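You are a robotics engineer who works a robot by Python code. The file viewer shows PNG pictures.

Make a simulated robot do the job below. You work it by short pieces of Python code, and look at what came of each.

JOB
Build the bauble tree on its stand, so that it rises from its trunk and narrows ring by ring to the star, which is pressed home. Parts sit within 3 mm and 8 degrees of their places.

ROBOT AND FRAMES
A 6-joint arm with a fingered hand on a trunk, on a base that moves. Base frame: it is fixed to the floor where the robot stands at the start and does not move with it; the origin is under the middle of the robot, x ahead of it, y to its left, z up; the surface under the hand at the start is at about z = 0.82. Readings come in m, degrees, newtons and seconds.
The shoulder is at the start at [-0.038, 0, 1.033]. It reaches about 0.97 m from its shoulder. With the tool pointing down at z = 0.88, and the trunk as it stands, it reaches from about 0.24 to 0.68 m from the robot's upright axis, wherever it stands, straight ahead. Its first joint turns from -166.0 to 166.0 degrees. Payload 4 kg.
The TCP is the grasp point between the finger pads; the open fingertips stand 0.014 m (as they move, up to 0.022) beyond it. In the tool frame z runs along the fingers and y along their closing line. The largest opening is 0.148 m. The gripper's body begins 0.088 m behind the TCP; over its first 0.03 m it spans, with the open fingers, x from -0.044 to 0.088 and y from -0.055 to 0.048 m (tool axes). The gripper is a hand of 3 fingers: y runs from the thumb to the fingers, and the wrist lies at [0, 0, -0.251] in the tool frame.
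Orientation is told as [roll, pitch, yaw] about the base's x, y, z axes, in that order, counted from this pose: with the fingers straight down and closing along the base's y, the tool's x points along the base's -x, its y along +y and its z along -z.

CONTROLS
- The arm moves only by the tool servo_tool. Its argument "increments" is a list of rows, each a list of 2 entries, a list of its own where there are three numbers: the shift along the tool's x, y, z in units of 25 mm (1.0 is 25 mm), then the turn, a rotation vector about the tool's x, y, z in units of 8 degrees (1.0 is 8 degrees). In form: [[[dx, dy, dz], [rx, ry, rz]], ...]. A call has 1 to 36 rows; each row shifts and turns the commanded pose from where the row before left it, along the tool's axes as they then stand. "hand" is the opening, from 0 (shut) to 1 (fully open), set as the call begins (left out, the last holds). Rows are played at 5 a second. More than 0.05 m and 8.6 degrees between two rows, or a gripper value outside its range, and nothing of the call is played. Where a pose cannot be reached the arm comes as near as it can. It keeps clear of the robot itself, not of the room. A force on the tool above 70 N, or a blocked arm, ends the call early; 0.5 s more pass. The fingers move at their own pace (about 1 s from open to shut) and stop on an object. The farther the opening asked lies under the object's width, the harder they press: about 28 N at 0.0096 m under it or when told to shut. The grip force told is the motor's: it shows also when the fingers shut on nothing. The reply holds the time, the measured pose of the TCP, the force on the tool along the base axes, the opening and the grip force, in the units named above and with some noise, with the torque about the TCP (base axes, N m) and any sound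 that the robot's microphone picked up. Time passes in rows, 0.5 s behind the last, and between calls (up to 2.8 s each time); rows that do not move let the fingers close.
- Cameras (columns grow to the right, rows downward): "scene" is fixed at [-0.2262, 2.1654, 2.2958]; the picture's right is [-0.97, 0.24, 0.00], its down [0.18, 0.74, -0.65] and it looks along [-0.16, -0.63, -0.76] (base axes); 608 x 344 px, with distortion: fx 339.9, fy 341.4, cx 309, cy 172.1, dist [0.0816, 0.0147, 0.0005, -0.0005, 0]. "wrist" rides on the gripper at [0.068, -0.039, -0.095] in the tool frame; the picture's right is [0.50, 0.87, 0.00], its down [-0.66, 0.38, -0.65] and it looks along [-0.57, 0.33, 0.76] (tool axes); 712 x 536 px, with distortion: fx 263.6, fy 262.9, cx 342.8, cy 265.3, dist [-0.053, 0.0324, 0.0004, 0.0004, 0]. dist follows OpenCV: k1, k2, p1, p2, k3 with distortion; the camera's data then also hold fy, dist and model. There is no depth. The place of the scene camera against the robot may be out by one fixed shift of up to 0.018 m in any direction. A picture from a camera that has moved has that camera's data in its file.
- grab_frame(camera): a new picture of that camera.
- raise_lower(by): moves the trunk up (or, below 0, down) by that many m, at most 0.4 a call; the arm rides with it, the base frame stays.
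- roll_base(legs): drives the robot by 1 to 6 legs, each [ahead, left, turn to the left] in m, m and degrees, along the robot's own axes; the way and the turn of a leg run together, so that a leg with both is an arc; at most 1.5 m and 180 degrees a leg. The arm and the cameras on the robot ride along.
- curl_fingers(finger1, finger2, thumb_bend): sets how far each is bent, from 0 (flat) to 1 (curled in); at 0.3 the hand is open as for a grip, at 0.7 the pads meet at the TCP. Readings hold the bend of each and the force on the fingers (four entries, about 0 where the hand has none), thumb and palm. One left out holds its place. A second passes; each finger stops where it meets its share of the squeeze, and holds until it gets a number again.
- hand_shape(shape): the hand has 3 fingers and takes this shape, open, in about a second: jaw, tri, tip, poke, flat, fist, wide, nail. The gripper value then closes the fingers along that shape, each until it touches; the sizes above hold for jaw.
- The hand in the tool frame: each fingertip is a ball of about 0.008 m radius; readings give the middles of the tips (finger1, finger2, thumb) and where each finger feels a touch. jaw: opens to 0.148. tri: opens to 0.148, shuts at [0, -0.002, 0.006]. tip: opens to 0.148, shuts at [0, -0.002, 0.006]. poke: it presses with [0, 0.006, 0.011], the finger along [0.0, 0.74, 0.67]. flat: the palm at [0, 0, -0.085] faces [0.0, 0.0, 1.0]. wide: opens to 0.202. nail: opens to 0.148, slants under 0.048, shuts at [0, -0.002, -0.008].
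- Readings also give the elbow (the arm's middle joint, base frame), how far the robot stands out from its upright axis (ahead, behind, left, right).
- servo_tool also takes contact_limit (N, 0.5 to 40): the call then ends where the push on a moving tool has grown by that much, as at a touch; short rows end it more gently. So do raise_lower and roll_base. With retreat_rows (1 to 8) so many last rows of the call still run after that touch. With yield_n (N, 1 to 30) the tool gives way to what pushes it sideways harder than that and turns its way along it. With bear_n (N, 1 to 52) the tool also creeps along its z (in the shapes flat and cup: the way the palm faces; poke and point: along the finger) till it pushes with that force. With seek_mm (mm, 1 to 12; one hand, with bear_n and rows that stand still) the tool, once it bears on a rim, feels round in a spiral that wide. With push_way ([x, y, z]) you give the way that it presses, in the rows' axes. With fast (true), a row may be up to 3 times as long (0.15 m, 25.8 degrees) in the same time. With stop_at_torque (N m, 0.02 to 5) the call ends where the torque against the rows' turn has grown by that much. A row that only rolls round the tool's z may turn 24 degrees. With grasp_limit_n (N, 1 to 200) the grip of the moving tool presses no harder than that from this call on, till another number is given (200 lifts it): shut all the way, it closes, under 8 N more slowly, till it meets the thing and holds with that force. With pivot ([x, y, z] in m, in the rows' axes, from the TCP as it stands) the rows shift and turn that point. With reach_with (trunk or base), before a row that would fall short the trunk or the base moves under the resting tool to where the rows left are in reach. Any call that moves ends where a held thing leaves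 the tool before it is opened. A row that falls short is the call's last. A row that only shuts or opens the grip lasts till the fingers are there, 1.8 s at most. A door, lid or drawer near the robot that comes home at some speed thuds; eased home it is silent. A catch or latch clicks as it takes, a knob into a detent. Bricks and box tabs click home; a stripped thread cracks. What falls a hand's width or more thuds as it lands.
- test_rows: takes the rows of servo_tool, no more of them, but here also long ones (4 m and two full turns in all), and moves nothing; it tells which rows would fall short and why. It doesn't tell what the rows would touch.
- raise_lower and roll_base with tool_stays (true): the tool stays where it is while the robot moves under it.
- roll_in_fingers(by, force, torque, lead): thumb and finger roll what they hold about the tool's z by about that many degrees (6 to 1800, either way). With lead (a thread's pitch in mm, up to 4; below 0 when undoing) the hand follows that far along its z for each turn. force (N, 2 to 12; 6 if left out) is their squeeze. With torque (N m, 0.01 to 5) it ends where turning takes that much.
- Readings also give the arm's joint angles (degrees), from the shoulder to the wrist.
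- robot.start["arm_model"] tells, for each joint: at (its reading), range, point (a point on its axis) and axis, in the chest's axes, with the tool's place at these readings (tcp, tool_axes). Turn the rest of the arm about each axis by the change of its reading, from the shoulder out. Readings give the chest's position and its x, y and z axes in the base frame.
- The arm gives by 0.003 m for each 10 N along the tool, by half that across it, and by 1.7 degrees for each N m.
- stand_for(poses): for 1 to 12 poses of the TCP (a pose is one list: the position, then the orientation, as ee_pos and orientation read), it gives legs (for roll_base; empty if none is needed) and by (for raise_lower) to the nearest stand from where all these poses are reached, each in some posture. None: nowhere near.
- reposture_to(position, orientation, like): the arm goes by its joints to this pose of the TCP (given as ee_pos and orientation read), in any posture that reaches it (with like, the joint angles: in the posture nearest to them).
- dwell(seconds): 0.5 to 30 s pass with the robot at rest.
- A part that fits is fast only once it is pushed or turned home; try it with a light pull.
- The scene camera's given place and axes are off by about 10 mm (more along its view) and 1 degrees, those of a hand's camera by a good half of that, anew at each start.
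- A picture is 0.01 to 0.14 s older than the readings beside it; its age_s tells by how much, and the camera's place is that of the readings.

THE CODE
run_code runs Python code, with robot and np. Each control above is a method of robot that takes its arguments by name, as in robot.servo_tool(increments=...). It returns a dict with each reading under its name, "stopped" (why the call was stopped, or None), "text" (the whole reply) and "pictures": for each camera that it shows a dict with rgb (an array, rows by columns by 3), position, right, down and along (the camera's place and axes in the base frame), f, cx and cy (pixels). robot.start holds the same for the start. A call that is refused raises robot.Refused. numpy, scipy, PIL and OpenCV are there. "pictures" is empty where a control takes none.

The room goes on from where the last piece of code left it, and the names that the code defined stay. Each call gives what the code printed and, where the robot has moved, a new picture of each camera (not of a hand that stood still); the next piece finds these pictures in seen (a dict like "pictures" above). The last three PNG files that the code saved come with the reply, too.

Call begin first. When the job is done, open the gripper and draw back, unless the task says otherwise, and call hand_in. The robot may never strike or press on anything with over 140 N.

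Request:
begin()

```text
The code runs in /workdir/runs/start0.
time_s: 0.0
ee_pos: [0.3631, -0.1602, 1.1244]
orientation: [0.0, 0.0, -0.1]
force: [-0.1, -0.1, 0.7]
ft_torque: [0.0, 0.02, 0.01]
opening: 0.1476
gripper_force: 0.2
shape: jaw
bend: [0.3, 0.3, 0.3]
finger forces: [0.1, 0.0, 0.0, 0.0, 0.0, 0.0]
fingertips: [[0.0705, 0.041, 0.0055], [-0.0716, 0.0412, 0.0059], [0.0, -0.0822, 0.0063]]
joint angles: [25.8, -2.4, 0.0, 92.9, 4.7, 80.0, -116.2]
elbow: [0.0513, -0.0102, 1.3987]
trunk travel left (down, up): [-0.183, 0.134]
robot x, y, heading: [0.0016, 0.0025, 0.1]
stands out: [0.446, 0.312, 0.348, 0.26]
chest position: [-0.068, 0.0001, 1.0385]
chest axes: [[0.9828, 0.0, -0.1847], [0.0, 1.0, 0.0], [0.1847, 0.0, 0.9828]]
at 0 s; pictures: scene, wrist
```

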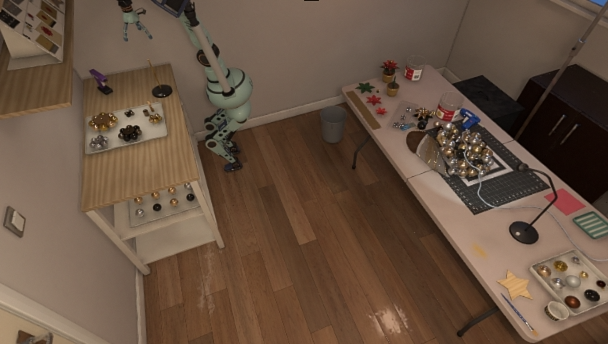

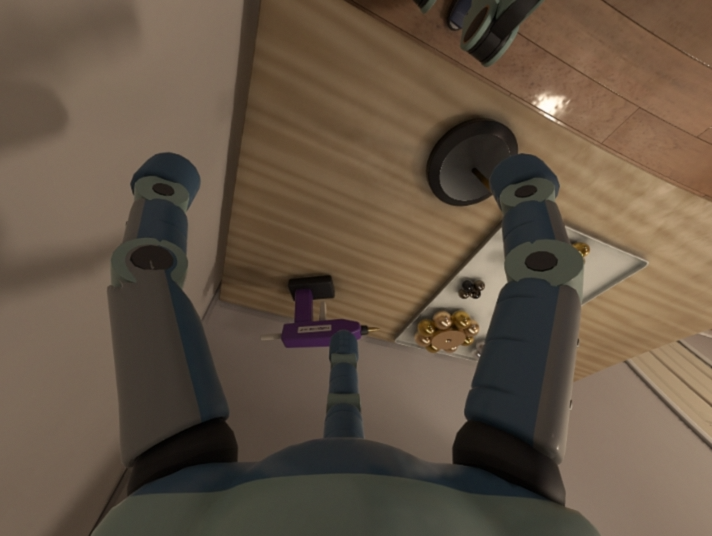

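```python
import numpy as np, cv2
from PIL import Image
print({k:v for k,v in robot.start.items() if k not in('pictures','text')})
for k,p in robot.start['pictures'].items():
    print(k,{a:b for a,b in p.items() if a!='rgb'})
s=robot.start['pictures']['scene']['rgb']
Image.fromarray(s[30:250,50:250]).resize((1200,1320),Image.LANCZOS).save('a.png')
w=robot.start['pictures']['wrist']['rgb']
Image.fromarray(w[90:400,370:680]).resize((1240,1240),Image.LANCZOS).save('b.png')
```

```text
{'stopped': None, 'time_s': 0.0, 'ee_pos': [0.3631, -0.1602, 1.1244], 'orientation': [0.0, 0.0, -0.1], 'force': [-0.1, -0.1, 0.7], 'ft_torque': [0.0, 0.02, 0.01], 'opening': 0.1476, 'gripper_force': 0.2, 'shape': 'jaw', 'bend': [0.3, 0.3, 0.3], 'finger forces': [0.1, 0.0, 0.0, 0.0, 0.0, 0.0], 'fingertips': [[0.0705, 0.041, 0.0055], [-0.0716, 0.0412, 0.0059], [0.0, -0.0822, 0.0063]], 'joint angles': [25.8, -2.4, 0.0, 92.9, 4.7, 80.0, -116.2], 'elbow': [0.0513, -0.0102, 1.3987], 'trunk travel left (down, up)': [-0.183, 0.134], 'robot x, y, heading': [0.0016, 0.0025, 0.1], 'stands out': [0.446, 0.312, 0.348, 0.26], 'chest position': [-0.068, 0.0001, 1.0385], 'chest axes': [[0.9828, 0.0, -0.1847], [0.0, 1.0, 0.0], [0.1847, 0.0, 0.9828]], 'arm_model': {'at': [25.78, -2.43, 0.0, 92.89, 4.67, 79.97, -116.22], 'range': [[-164.0, 164.0], [-84.0, 118.0], [0.0, 0.0], [2.0, 147.0], [-164.0, 164.0], [-115.0, 115.0], [-172.0, 172.0]], 'point': [[0.03, 0.0, -0.1675], [0.03, 0.0, 0.0], [0.0257, 0.0021, 0.1122], [0.0499, -0.0096, 0.3757], [0.1498, -0.0579, 0.4128], [0.3614, -0.1601, 0.4109], [0.3743, -0.1601, 0.3421]], 'axis': [[0.0, 0.0, -1.0], [0.435, 0.9004, 0.0], [0.0, 0.0, 0.0], [0.435, 0.9004, 0.0], [0.9004, -0.435, -0.0081], [0.4341, 0.8972, 0.0815], [0.1845, 0.0, -0.9828]], 'slides': [False, False, False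, False, False, False, False], 'tcp': [0.4076, -0.1601, 0.1645], 'tool_axes': [[-0.9828, -0.0001, -0.1845], [-0.0001, 1.0, -0.0001], [0.1845, 0.0, -0.9828]]}}
scene {'position': array([-0.2262,  2.1654,  2.2958]), 'right': array([-0.9709,  0.2393,  0.    ]), 'down': array([ 0.1817,  0.737 , -0.6511]), 'along': array([-0.1558, -0.6322, -0.759 ]), 'f': 339.9, 'cx': 309.0, 'cy': 172.1, 'fy': 341.4, 'dist': array([ 0.0816,  0.0147,  0.0005, -0.0005,  0.    ]), 'model': 'radial', 'age_s': 0.124}
wrist {'position': array([ 0.2957, -0.2006,  1.2209]), 'right': array([-4.998e-01,  8.662e-01,  1.000e-04]), 'down': array([0.6545, 0.3775, 0.655 ]), 'along': array([ 0.5673,  0.3274, -0.7556]), 'f': 263.6, 'cx': 342.8, 'cy': 265.3, 'fy': 262.9, 'dist': array([-0.053 ,  0.0324,  0.0004,  0.0004,  0.    ]), 'model': 'radial', 'age_s': 0.026}
at 0 s; pictures: a.png, b.png
```

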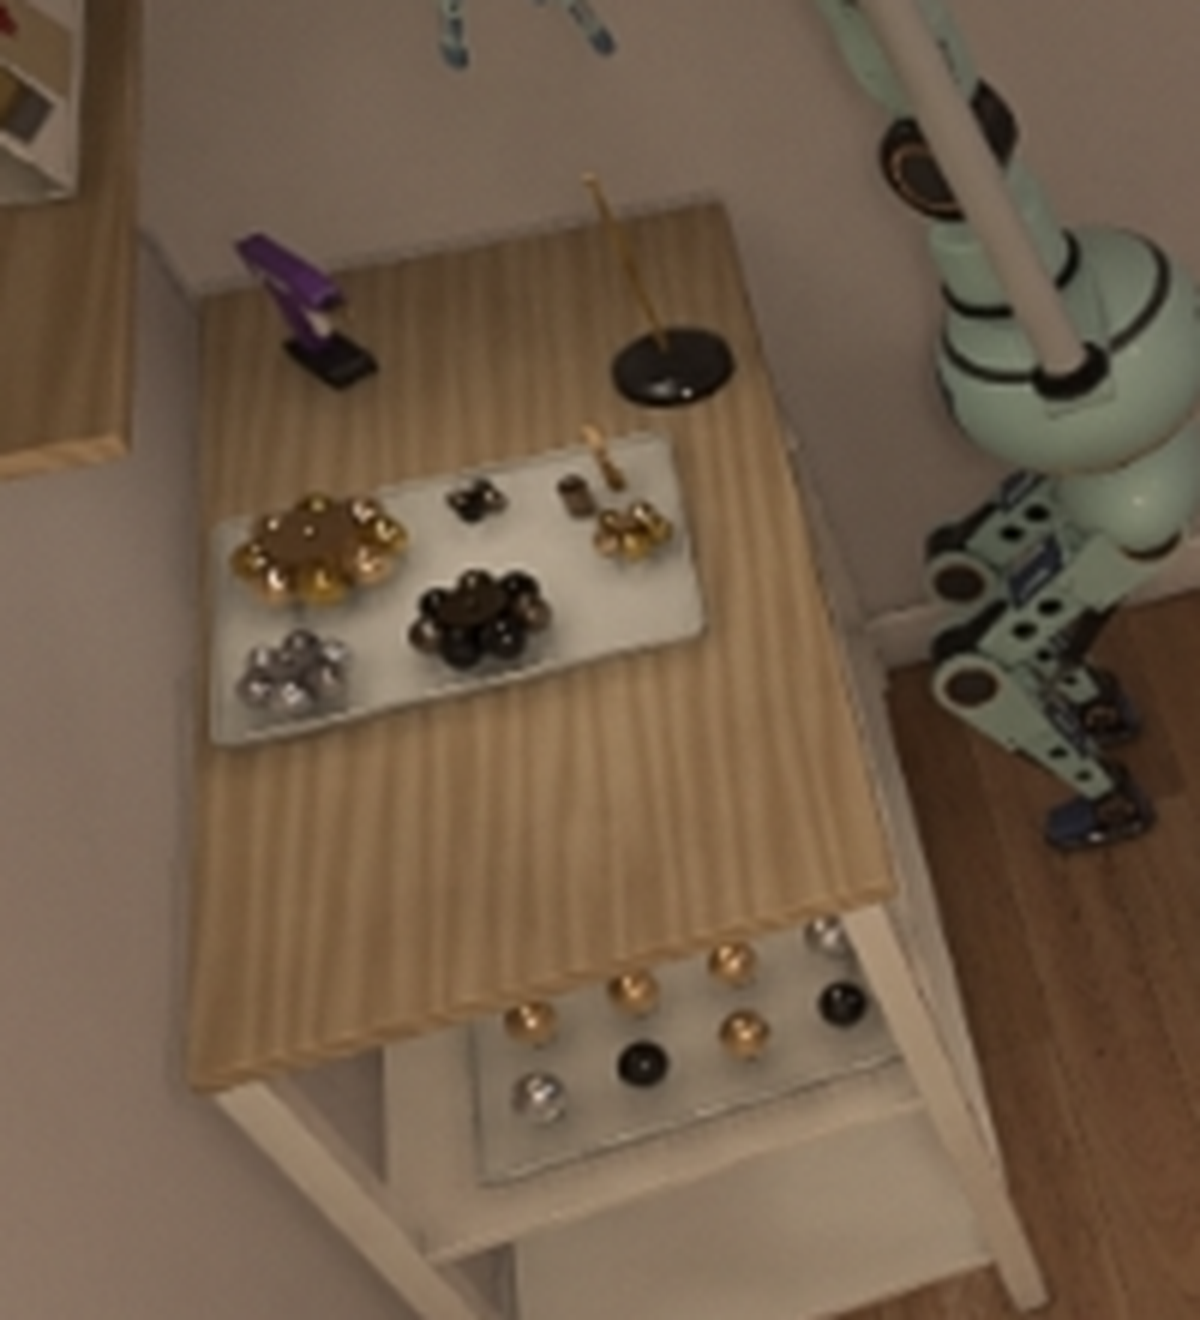

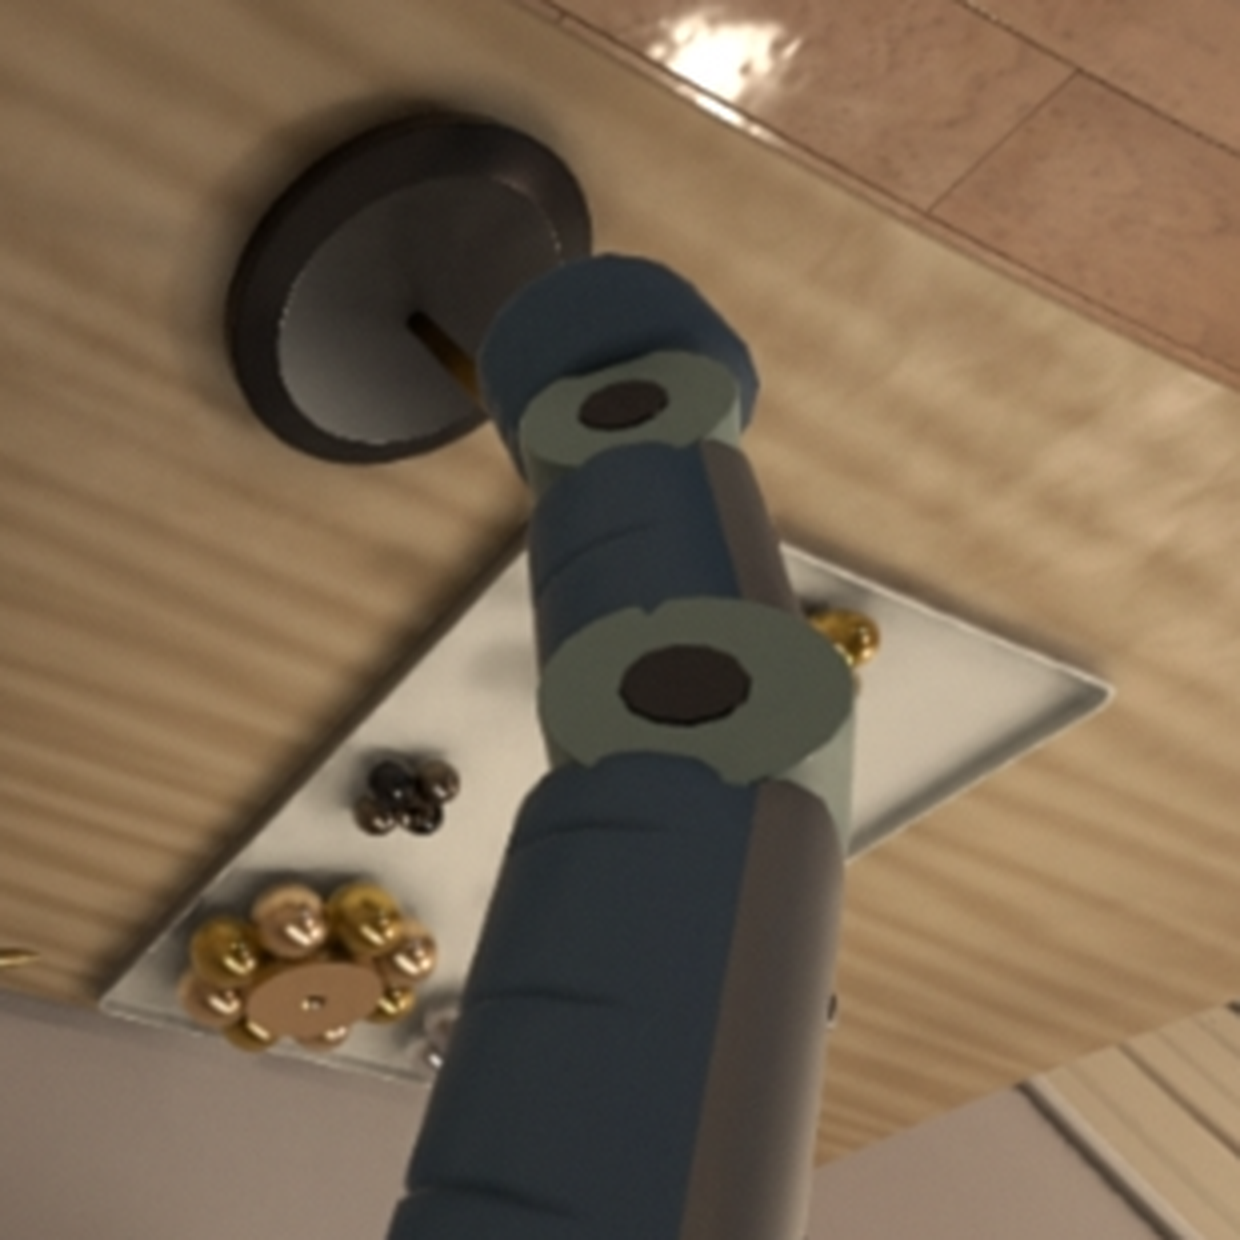

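```python
from scipy.spatial.transform import Rotation as Rot
import pickle, time
R0=np.diag([-1.,1,-1])
def RfromO(o): return Rot.from_euler('xyz',o,degrees=True).as_matrix()@R0
def OfromR(R): return Rot.from_matrix(R@R0.T).as_euler('xyz',degrees=True)
def Kof(p): return np.array([[p['f'],0,p['cx']],[0,p.get('fy',p['f']),p['cy']],[0,0,1.]])
def Rc(p): return np.array([p['right'],p['down'],p['along']]).T
def ray(p,uv):
    n=cv2.undistortPointsIter(np.array([[uv]],float),Kof(p),np.array(p['dist'],float),None,None,(3,50,1e-10))[0,0]
    d=Rc(p)@np.array([n[0],n[1],1]); return d/np.linalg.norm(d)
def onz(p,uv,z):
    d=ray(p,uv); o=np.array(p['position']); return o+d*(z-o[2])/d[2]
def proj(p,X):
    X=np.atleast_2d(np.array(X,float)); c=(X-np.array(p['position']))@Rc(p)
    uv,_=cv2.projectPoints(c,np.zeros(3),np.zeros(3),Kof(p),np.array(p['dist'],float)); return uv[:,0,:].squeeze()
def tri(obs):
    A=np.zeros((3,3));b=np.zeros(3)
    for p,uv in obs:
        d=ray(p,uv);M=np.eye(3)-np.outer(d,d);A+=M;b+=M@np.array(p['position'])
    X=np.linalg.solve(A,b)
    return X,[np.round(proj(p,X)-np.array(uv),1) for p,uv in obs]
S0=robot.start['pictures']['scene'];W0=robot.start['pictures']['wrist']
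def sc(x,y): return (50+(x+.5)/6-.5,30+(y+.5)/6-.5)
def wc(x,y): return (370+(x+.5)/4-.5,90+(y+.5)/4-.5)
for n,(x,y,z) in dict(base=(668,355,.835),gold=(310,532,.86),black=(475,600,.86),silver=(295,665,.845),sgold=(632,530,.84),sblack=(475,498,.835),trunk=(575,495,.84),star=(615,485,.825),t1=(722,205,.82),t2=(890,890,.82),t3=(192,1080,.82),t4=(200,297,.82),glue=(335,362,.83)).items():
    print(n,onz(S0,sc(x,y),z).round(3))
print(tri([(S0,sc(665,347)),(W0,wc(412,320))]))
print(tri([(S0,sc(310,532)),(W0,wc(314,1001))]))
print(tri([(S0,sc(475,498)),(W0,wc(407,797))]))
print(tri([(S0,sc(703,635)),(W0,wc(1112,690))]))
b=onz(S0,sc(665,347),.835)
for z in np.arange(.95,1.1,.02): print(z,proj(S0,[b[0],b[1],z]),sc(590,180))
```

```text
base [ 0.295 -0.04   0.835]
gold [0.625 0.235 0.86 ]
black [0.459 0.379 0.86 ]
silver [0.622 0.421 0.845]
sgold [0.322 0.276 0.84 ]
sblack [0.484 0.18  0.835]
trunk [0.382 0.204 0.84 ]
star [0.348 0.175 0.825]
t1 [ 0.241 -0.371  0.82 ]
t2 [0.084 0.829 0.82 ]
t3 [0.645 0.902 0.82 ]
t4 [ 0.817 -0.285  0.82 ]
glue [ 0.652 -0.109  0.83 ]
(array([0.30243054, 0.00792496, 0.87887462]), [array([-3.1,  0.2]), array([  9.1, -14.4])])
(array([0.61683108, 0.26197055, 0.88350765]), [array([-1. , -0.4]), array([ 1.1, -2.1])])
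(array([0.48291245, 0.20529211, 0.85839164]), [array([-1.7, -0.4]), array([ 2.5, -4.1])])
(array([0.26633272, 0.4575341 , 0.84004914]), [array([-3.1,  0.3]), array([ 9.6, -7.5])])
0.95 [154.4257466   72.81601806] (147.91666666666669, 59.58333333333333)
0.97 [153.32461092  70.15471638] (147.91666666666669, 59.58333333333333)
0.99 [152.20577142  67.45401067] (147.91666666666669, 59.58333333333333)
1.01 [151.06875934  64.71291799] (147.91666666666669, 59.58333333333333)
1.03 [149.91308822  61.93041974] (147.91666666666669, 59.58333333333333)
1.05 [148.73825311  59.10545995] (147.91666666666669, 59.58333333333333)
1.07 [147.54372961  56.23694343] (147.91666666666669, 59.58333333333333)
1.09 [146.32897293  53.32373391] (147.91666666666669, 59.58333333333333)
at 0 s; pictures: none, as the robot has not moved
```

```python
state={'r':robot.start}
pics={}
def upd(r):
    state['r']=r; return r
def cur():
    r=state['r']; return np.array(r['ee_pos']),RfromO(r['orientation'])
def brief(r=None):
    r=r or state['r']
    print('t',r['time_s'],'pos',r['ee_pos'],'ori',r['orientation'],'F',r['force'],'T',r['ft_torque'],'open',r['opening'],'gf',r['gripper_force'],'stop',r['stopped'])
def rows_to(p0,Ra,p1,Rb,step=0.025,astep=6,n=None):
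    rv=Rot.from_matrix(Ra.T@Rb).as_rotvec()
    if n is None: n=int(max(1,np.ceil(np.linalg.norm(p1-p0)/step-1e-6),np.ceil(np.degrees(np.linalg.norm(rv))/astep-1e-6)))
    rows=[];R=Ra.copy()
    for i in range(n):
        d=R.T@((p1-p0)/n)
        rows.append([(d/0.025).tolist(),(np.degrees(rv)/n/8).tolist()])
        R=R@Rot.from_rotvec(rv/n).as_matrix()
    return rows
Z=[[0,0,0],[0,0,0]]
def go(p=None,o=None,step=0.025,astep=6,quiet=False,pad=0,**kw):
    p0,Ra=cur()
    p1=p0 if p is None else np.array(p,float)
    Rb=Ra if o is None else (RfromO(o) if np.ndim(o)==1 else np.array(o))
    rows=rows_to(p0,Ra,p1,Rb,step,astep)+[Z]*pad
    while rows:
        r=upd(robot.servo_tool(increments=rows[:36],**kw)); rows=rows[36:]
        if r['stopped']: break
    if not quiet: brief(r)
    return r
def test(p,o):
    p0,Ra=cur(); Rb=(RfromO(o) if np.ndim(o)==1 else np.array(o))
    return robot.test_rows(increments=rows_to(p0,Ra,np.array(p,float),Rb,0.04,8)[:36])['text']
def snap(name,cam='wrist'):
    r=robot.grab_frame(camera=cam); p=r['pictures'][cam]; p=dict(p); p['tcp']=cur(); pics[name]=p; return p
def crop(p,box,k,fn,marks=None,gain=1.0):
    if isinstance(p,str): p=pics[p]
    x0,y0,x1,y1=box
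    im=cv2.resize(p['rgb'][y0:y1,x0:x1],None,fx=k,fy=k,interpolation=cv2.INTER_CUBIC)
    if gain!=1: im=(255*(im/255.)**(1/gain)).astype(np.uint8)
    im=np.ascontiguousarray(im)
    st=10 if (x1-x0)<=160 else (20 if (x1-x0)<=320 else 50)
    for x in range((x0//st+1)*st,x1,st):
        X=int((x-x0+.5)*k); cv2.line(im,(X,0),(X,8),(0,255,0),1); cv2.putText(im,str(x),(X-12,22),0,0.4,(0,255,0),1)
    for y in range((y0//st+1)*st,y1,st):
        Y=int((y-y0+.5)*k); cv2.line(im,(0,Y),(8,Y),(0,255,0),1); cv2.putText(im,str(y),(10,Y+4),0,0.4,(0,255,0),1)
    if marks is not None:
        for m in np.atleast_2d(marks):
            cv2.circle(im,(int(round((m[0]-x0+.5)*k-.5)),int(round((m[1]-y0+.5)*k-.5))),2,(255,0,255),-1)
    if fn: Image.fromarray(im).save(fn)
    return im
r=go([0.3631,-0.16,1.16],[0,0,0])
print(r['text'])
print(test([0.36,0.15,1.16],[0,0,0]))
```

```text
t 0.9 pos [0.3628, -0.1592, 1.1605] ori [0.0, -0.1, -0.1] F [-0.3, -0.6, 0.7] T [0.0, 0.0, -0.01] open 0.1476 gf 0.0 stop None
time_s: 0.9
ee_pos: [0.3628, -0.1592, 1.1605]
orientation: [0.0, -0.1, -0.1]
force: [-0.3, -0.6, 0.7]
ft_torque: [0.0, 0.0, -0.01]
opening: 0.1476
gripper_force: 0.0
shape: jaw
bend: [0.3, 0.3, 0.3]
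finger forces: [0.0, 0.1, 0.0, 0.0, 0.0, 0.0]
fingertips: [[0.0705, 0.041, 0.0055], [-0.0716, 0.0412, 0.0059], [0.0, -0.0822, 0.0063]]
joint angles: [26.2, -2.6, 0.0, 87.1, 4.7, 85.9, -116.2]
elbow: [0.0508, -0.0076, 1.3993]
joints allow a turn about the tool's z of: [280.0, -50.0]
trunk travel left (down, up): [-0.183, 0.134]
robot x, y, heading: [0.0016, 0.0025, 0.1]
stands out: [0.446, 0.312, 0.348, 0.26]
chest position: [-0.068, 0.0001, 1.0385]
chest axes: [[0.9828, 0.0, -0.1847], [0.0, 1.0, 0.0], [0.1847, 0.0, 0.9828]]
every row is in reach
fingertips at the last pose, as now bent (base frame): [[0.288, 0.19, 1.154], [0.43, 0.19, 1.153], [0.36, 0.067, 1.153]]
at 1 s; pictures: scene, wrist
```

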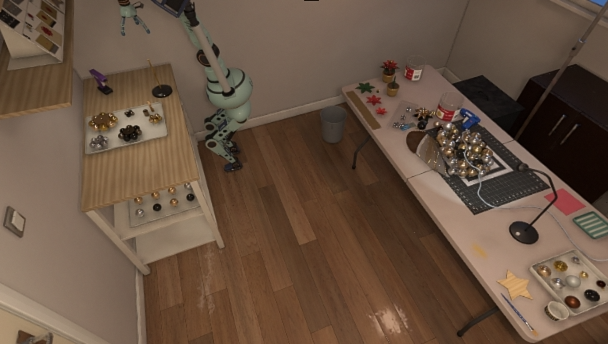

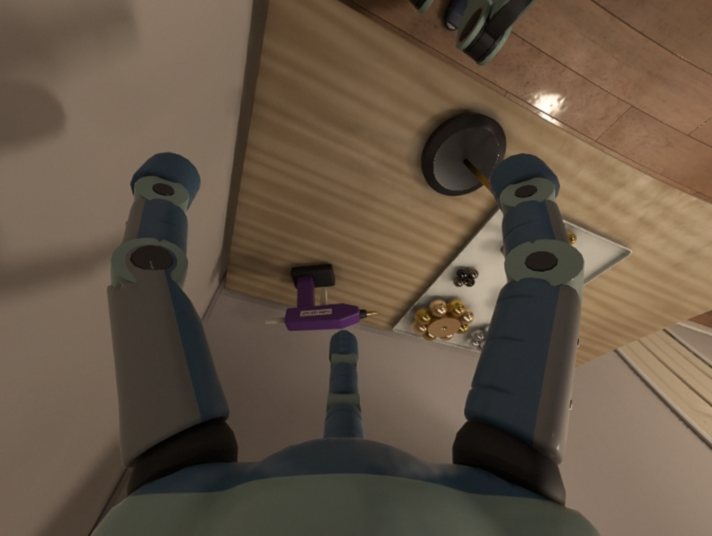

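```python
snap('a0')
go([0.33,-0.03,1.16],[0,0,0]); snap('a1')
go([0.33,0.10,1.16],[0,0,0]); snap('a2')
go([0.33,0.22,1.16],[0,0,0]); snap('a3')
print(state['r']['joint angles'],state['r']['elbow'])
crop('a1',(0,0,712,536),2,'a.png');crop('a2',(0,0,712,536),2,'b.png');crop('a3',(180,40,520,400),4,'c.png')
```

```text
t 2.6 pos [0.3316, -0.0318, 1.1603] ori [-0.1, 0.0, -0.1] F [0.9, 0.4, 0.3] T [0.0, 0.02, 0.02] open 0.1476 gf 0.1 stop None
t 4.3 pos [0.3275, 0.1016, 1.1588] ori [0.1, 0.4, 0.4] F [0.6, 0.1, 0.9] T [0.0, -0.01, -0.01] open 0.1476 gf 0.1 stop None
t 5.7 pos [0.3299, 0.2209, 1.1607] ori [-0.3, -0.2, -0.2] F [0.0, -0.2, 0.3] T [0.04, -0.02, -0.02] open 0.1476 gf 0.2 stop None
[-37.2, -2.1, 0.0, 87.7, -6.8, 85.9, -52.7] [0.0509, 0.0173, 1.3969]
at 6 s; pictures: scene, wrist, a.png, b.png, c.png
```

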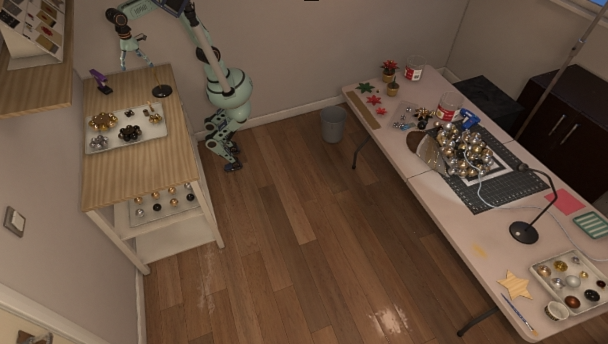

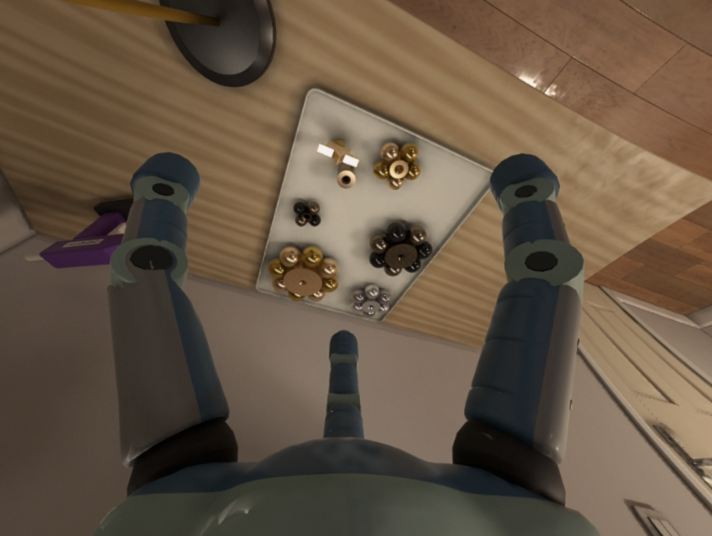

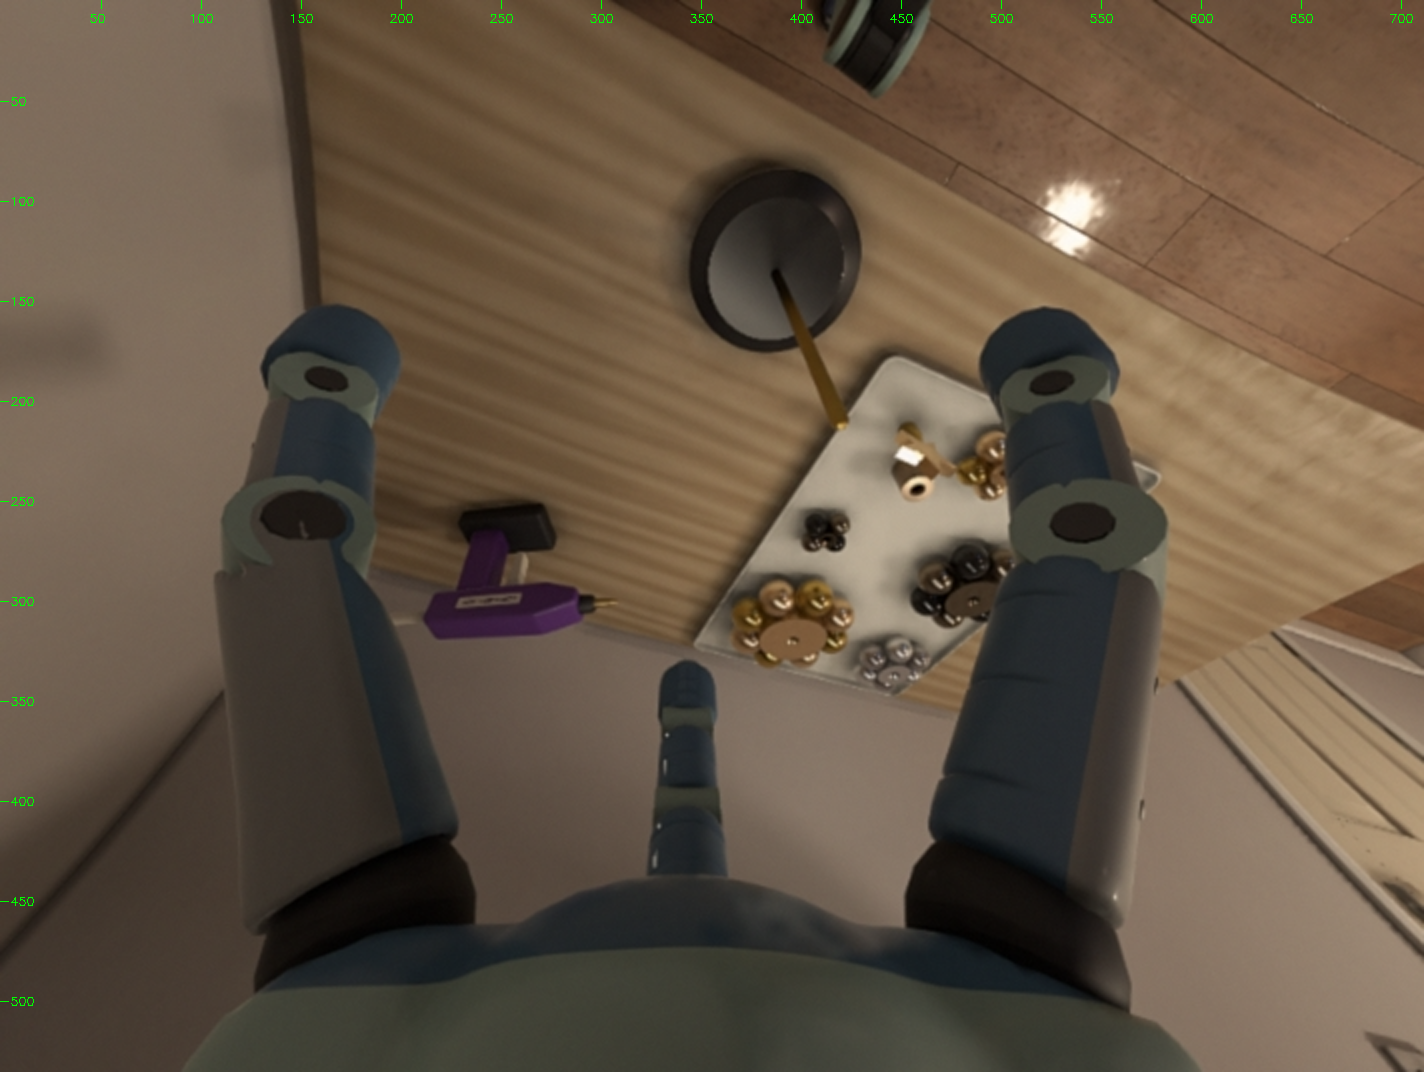

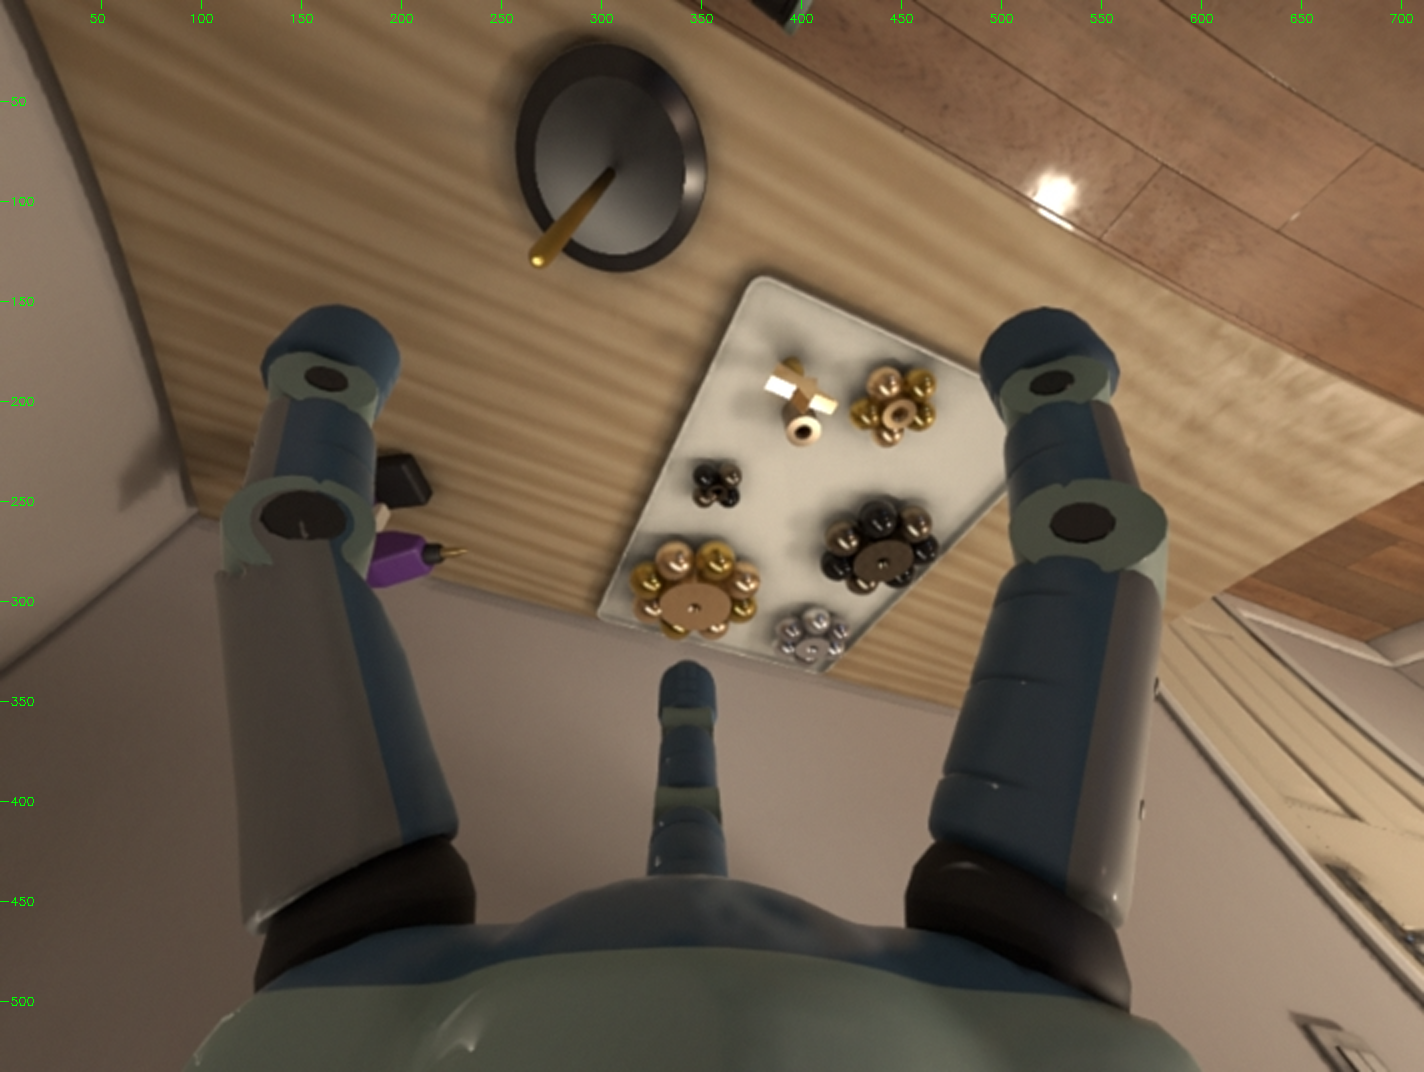

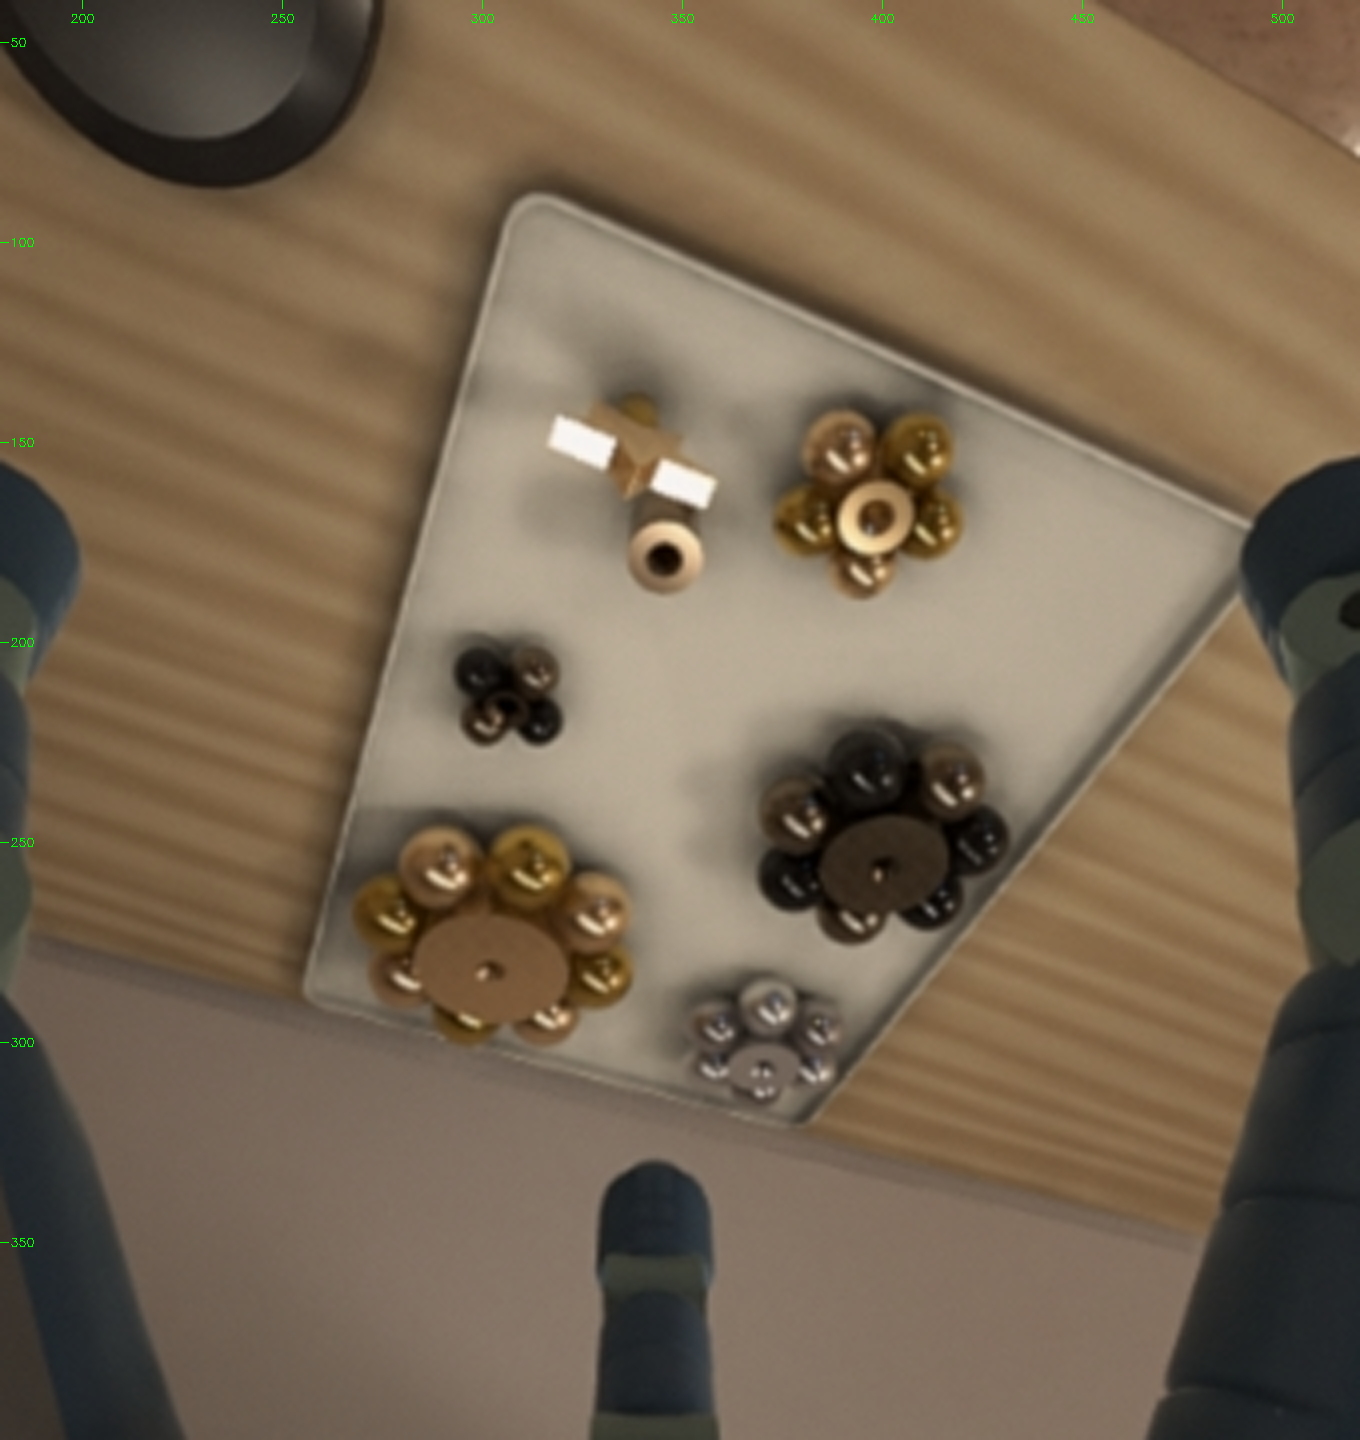

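```python
def c2(x,y,k=2,x0=0,y0=0): return (x0+(x+.5)/k-.5,y0+(y+.5)/k-.5)
def c3(x,y): return c2(x,y,4,180,40)
P=pics
obs={
'tip':[('a1',c2(841,424)),('a2',c2(538,260))],
'foot':[('a1',c2(777,273)),('a2',c2(611,172))],
'r8':[('a1',c2(793,641)),('a2',c2(694,608)),('a3',c3(489,971))],
'r7':[('a1',c2(973,602)),('a2',c2(883,564)),('a3',c3(883,869))],
'r6':[('a1',c2(894,677)),('a2',c2(812,651)),('a3',c3(763,1073))],
'r5':[('a2',c2(899,414)),('a3',c3(876,517))],
'r4':[('a1',c2(827,540)),('a2',c2(717,493)),('a3',c3(505,709))],
'trunk':[('a1',c2(917,488)),('a2',c2(803,431)),('a3',c3(665,558))],
'tc1':[('a1',c2(893,355)),('a2',c2(758,277)),('a3',c3(525,196))],
'tc2':[('a1',c2(695,645)),('a2',c2(598,615)),('a3',c3(305,998))],
}
for k,v in obs.items():
    X,e=tri([(P[n],uv) for n,uv in v]); print(k,X.round(4),e)
```

```text
tip [0.3262 0.041  1.0554] [array([ 0.1, -0.2]), array([-0.1,  0.3])]
foot [0.3228 0.0408 0.8307] [array([ 0.2, -0.3]), array([-0.2,  0.4])]
r8 [0.6472 0.2997 0.8589] [array([ 0., -0.]), array([-0.2,  0.1]), array([ 0.1, -0.1])]
r7 [0.4895 0.4388 0.8555] [array([0.1, 0.1]), array([-0.3, -0.2]), array([0.2, 0.1])]
r6 [0.6533 0.4787 0.848 ] [array([-0.1,  0.2]), array([-0., -0.]), array([ 0.1, -0.2])]
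r5 [0.3543 0.332  0.8452] [array([-0.1,  0.1]), array([ 0.1, -0.1])]
r4 [0.5106 0.244  0.8377] [array([0.2, 0.1]), array([-0.5,  0. ]), array([ 0.3, -0.1])]
trunk [0.4096 0.2689 0.8465] [array([0.1, 0.3]), array([-0.5, -0.1]), array([ 0.4, -0.2])]
tc1 [0.3281 0.1658 0.8253] [array([-0.2,  0.8]), array([-0.5, -0.4]), array([ 0.7, -0.7])]
tc2 [0.7537 0.2244 0.8246] [array([-0.1,  0.2]), array([-0.2,  0.5]), array([ 0.3, -0.8])]
at 6 s; pictures: none, as the robot has not moved
```

```python
print(test([0.40,0.25,1.13],[0,-40,0]))
go([0.40,0.25,1.13],[0,-40,0]); snap('s1'); snap('sc1','scene')
print(state['r']['joint angles'],state['r']['elbow'])
crop('s1',(0,0,712,536),2,'a.png',gain=1.4)
crop('sc1',(0,0,260,200),5,'b.png',gain=1.2)
```

```text
every row is in reach
fingertips at the last pose, as now bent (base frame): [[0.35, 0.29, 1.081], [0.458, 0.29, 1.172], [0.404, 0.167, 1.126]]
t 7.5 pos [0.4012, 0.2481, 1.1299] ori [0.1, -39.9, 0.3] F [0.0, 0.9, 0.3] T [-0.01, -0.03, -0.01] open 0.1476 gf 0.1 stop None
[-48.5, -7.9, 0.0, 110.8, -48.6, 49.9, -18.5] [0.0238, -0.0116, 1.4049]
at 7 s; pictures: scene, wrist, a.png, b.png
```

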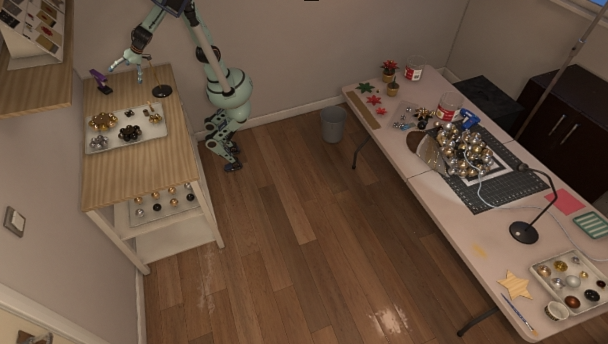

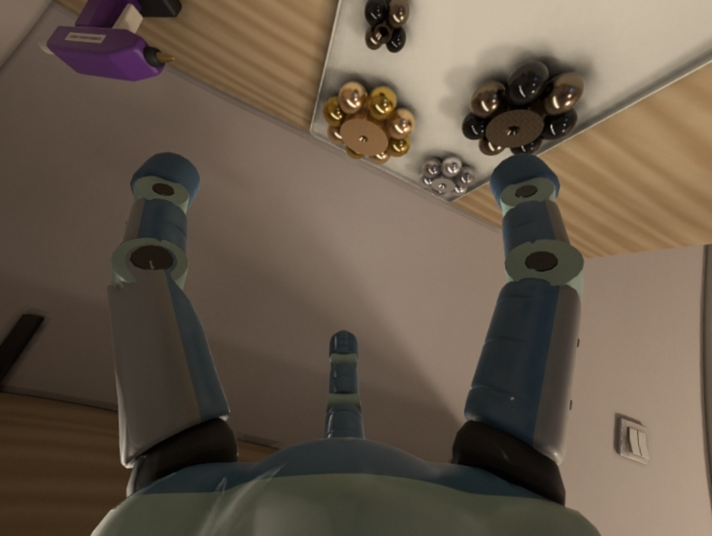

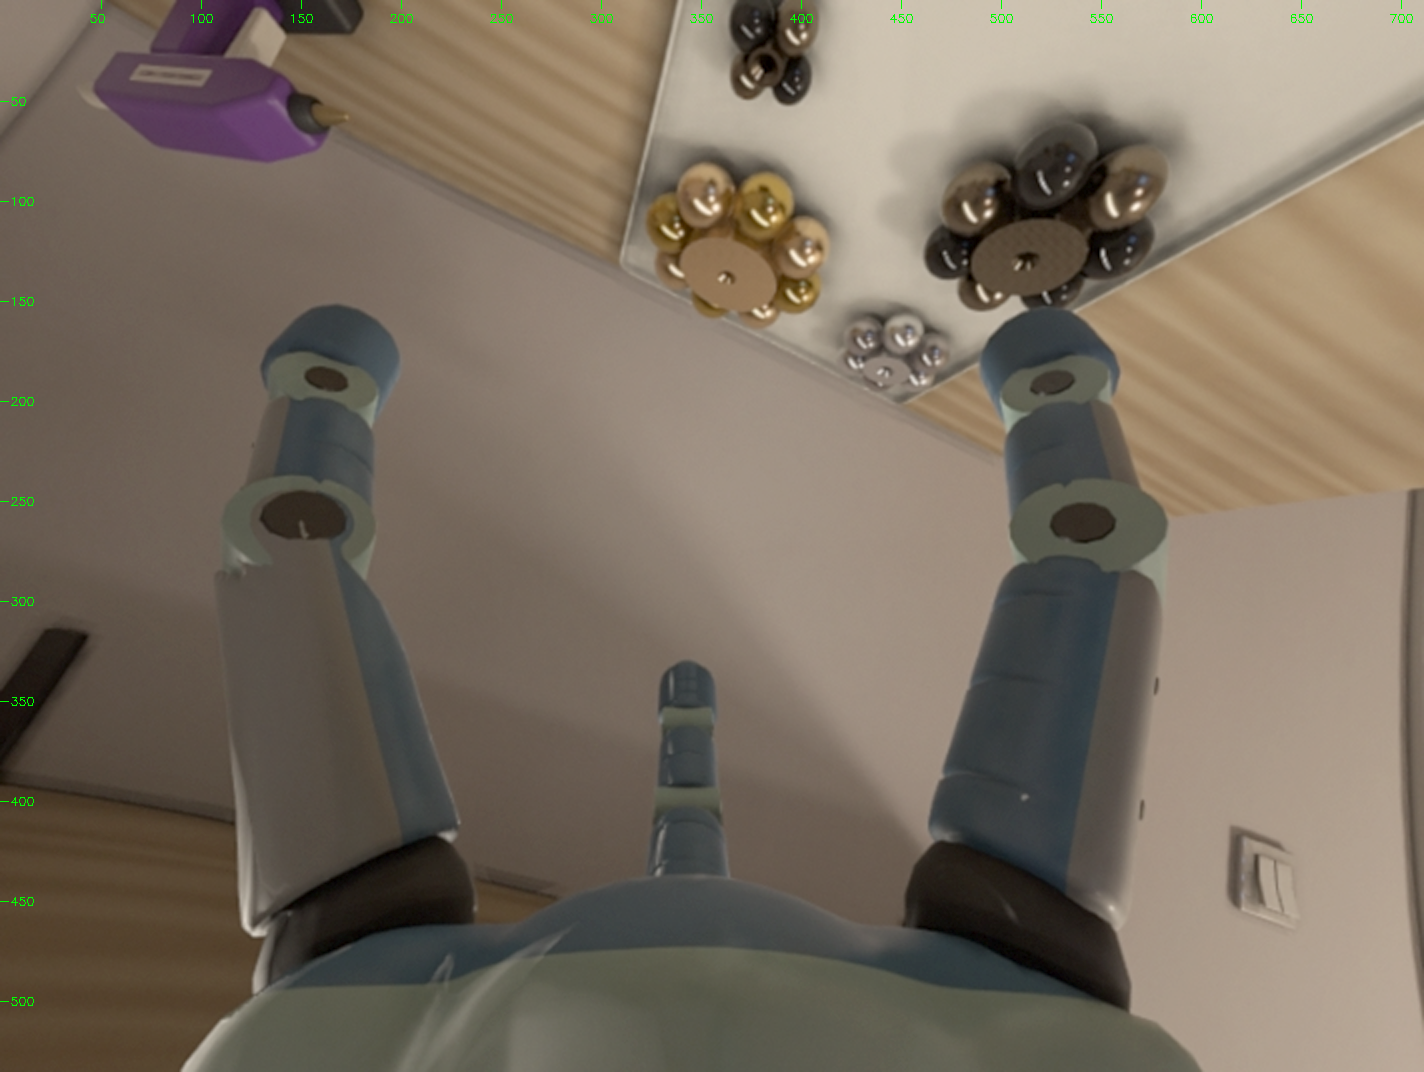

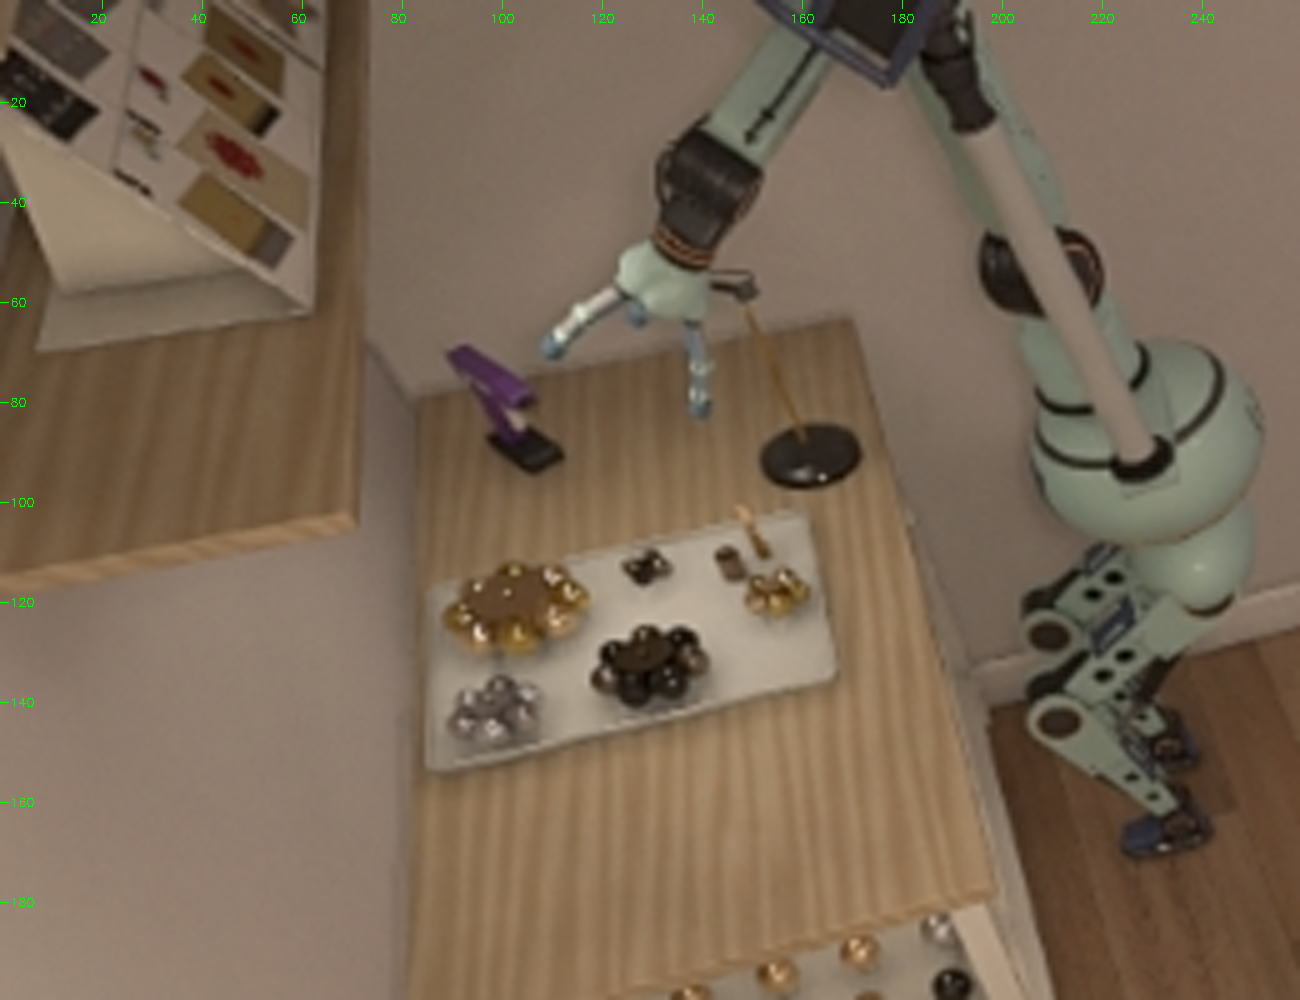

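```python
p=P['s1']
e1=onz(p,c2(340,140),.815);e2=onz(p,c2(990,462),.815);print(e1,e2)
t=(e2-e1);t/=np.linalg.norm(t);nrm=np.array([t[1],-t[0],0]);print(nrm,np.degrees(np.arctan2(nrm[1],nrm[0])))
w0=e1+0.02*nrm
for uv in [c2(0,782),c2(230,822),c2(545,897)]:
    d=ray(p,uv);o=p['position'];X=o+d*((w0-o)@nrm)/(d@nrm);print(X)
for z in (1.35,1.4,1.45,1.5):
    X=onz(P['sc1'],(71,104),z);print(X,(w0-X)@nrm)
for k,X in dict(r8=[.647,.3,0],r6=[.653,.479,0],r7=[.49,.439,0]).items(): print(k,(w0-np.array(X))@nrm)
for X in ([.647,.3,.85],[.653,.479,.85],[.49,.439,.85]):
    print(robot.stand_for(poses=[X+[0,0,0],[.326,.041,1.1,0,0,0],[.326,.041,.9,0,0,0]])['text'])
```

```text
[ 0.83546305 -0.05226499  0.815     ] [0.73450809 0.72745189 0.815     ]
[0.99172187 0.1284046  0.        ] 7.3774102120661675
[ 0.85198615 -0.02412213  1.40324971]
[0.83361803 0.11774247 1.40485694]
[0.79952209 0.38107949 1.40929891]
[0.46048326 0.77335031 1.35      ] 0.2858628434976001
[0.42418155 0.84694143 1.4       ] 0.31241461004565596
[0.38787983 0.92053256 1.45      ] 0.3389663765937121
[0.35157811 0.99412368 1.5       ] 0.36551814314176817
r8 0.16167047559224243
r6 0.13273572025378724
r7 0.2995225684247138
legs: [[0.075, 0.15, 0.0]]
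by: 0.1
legs: [[0.075, 0.3, 0.0]]
by: 0.1
legs: [[0.075, 0.075, 0.0]]
by: 0.0
at 7 s; pictures: scene, wrist
```

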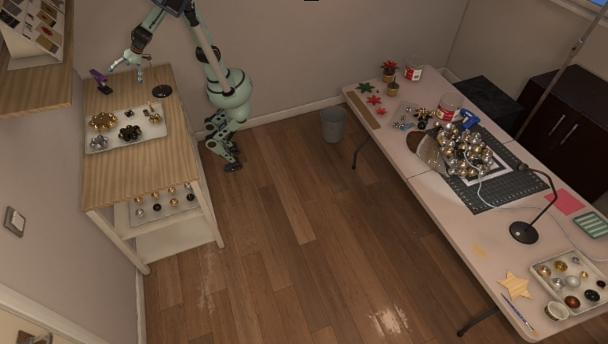

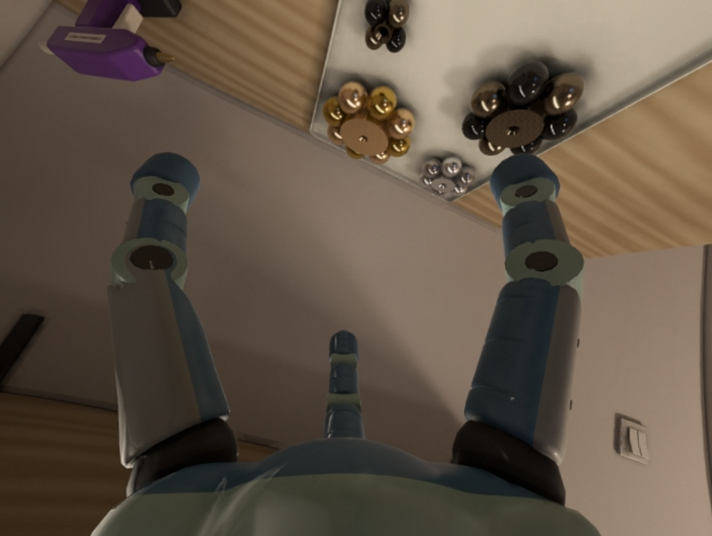

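```python
go([0.36,0.22,1.14],[0,0,0],quiet=True)
print(test([0.30,0.2,1.14],[0,20,30]))
go([0.30,0.2,1.14],[0,20,30]); snap('k1')
print(state['r']['joint angles'],state['r']['elbow'],state['r']['stands out'])
crop('k1',(0,0,712,536),2,'a.png',gain=1.3)
```

```text
every row is in reach
fingertips at the last pose, as now bent (base frame): [[0.22, 0.201, 1.16], [0.336, 0.268, 1.112], [0.339, 0.128, 1.136]]
t 11.2 pos [0.299, 0.1996, 1.1411] ori [-0.3, 19.8, 29.9] F [0.6, -0.5, -0.4] T [0.04, -0.02, -0.03] open 0.1476 gf 0.1 stop None
[-35.7, 5.4, 0.0, 83.3, -4.5, 102.4, -83.9] [0.0887, 0.0419, 1.3855] [0.436, 0.312, 0.348, 0.26]
at 11 s; pictures: scene, wrist, a.png
```

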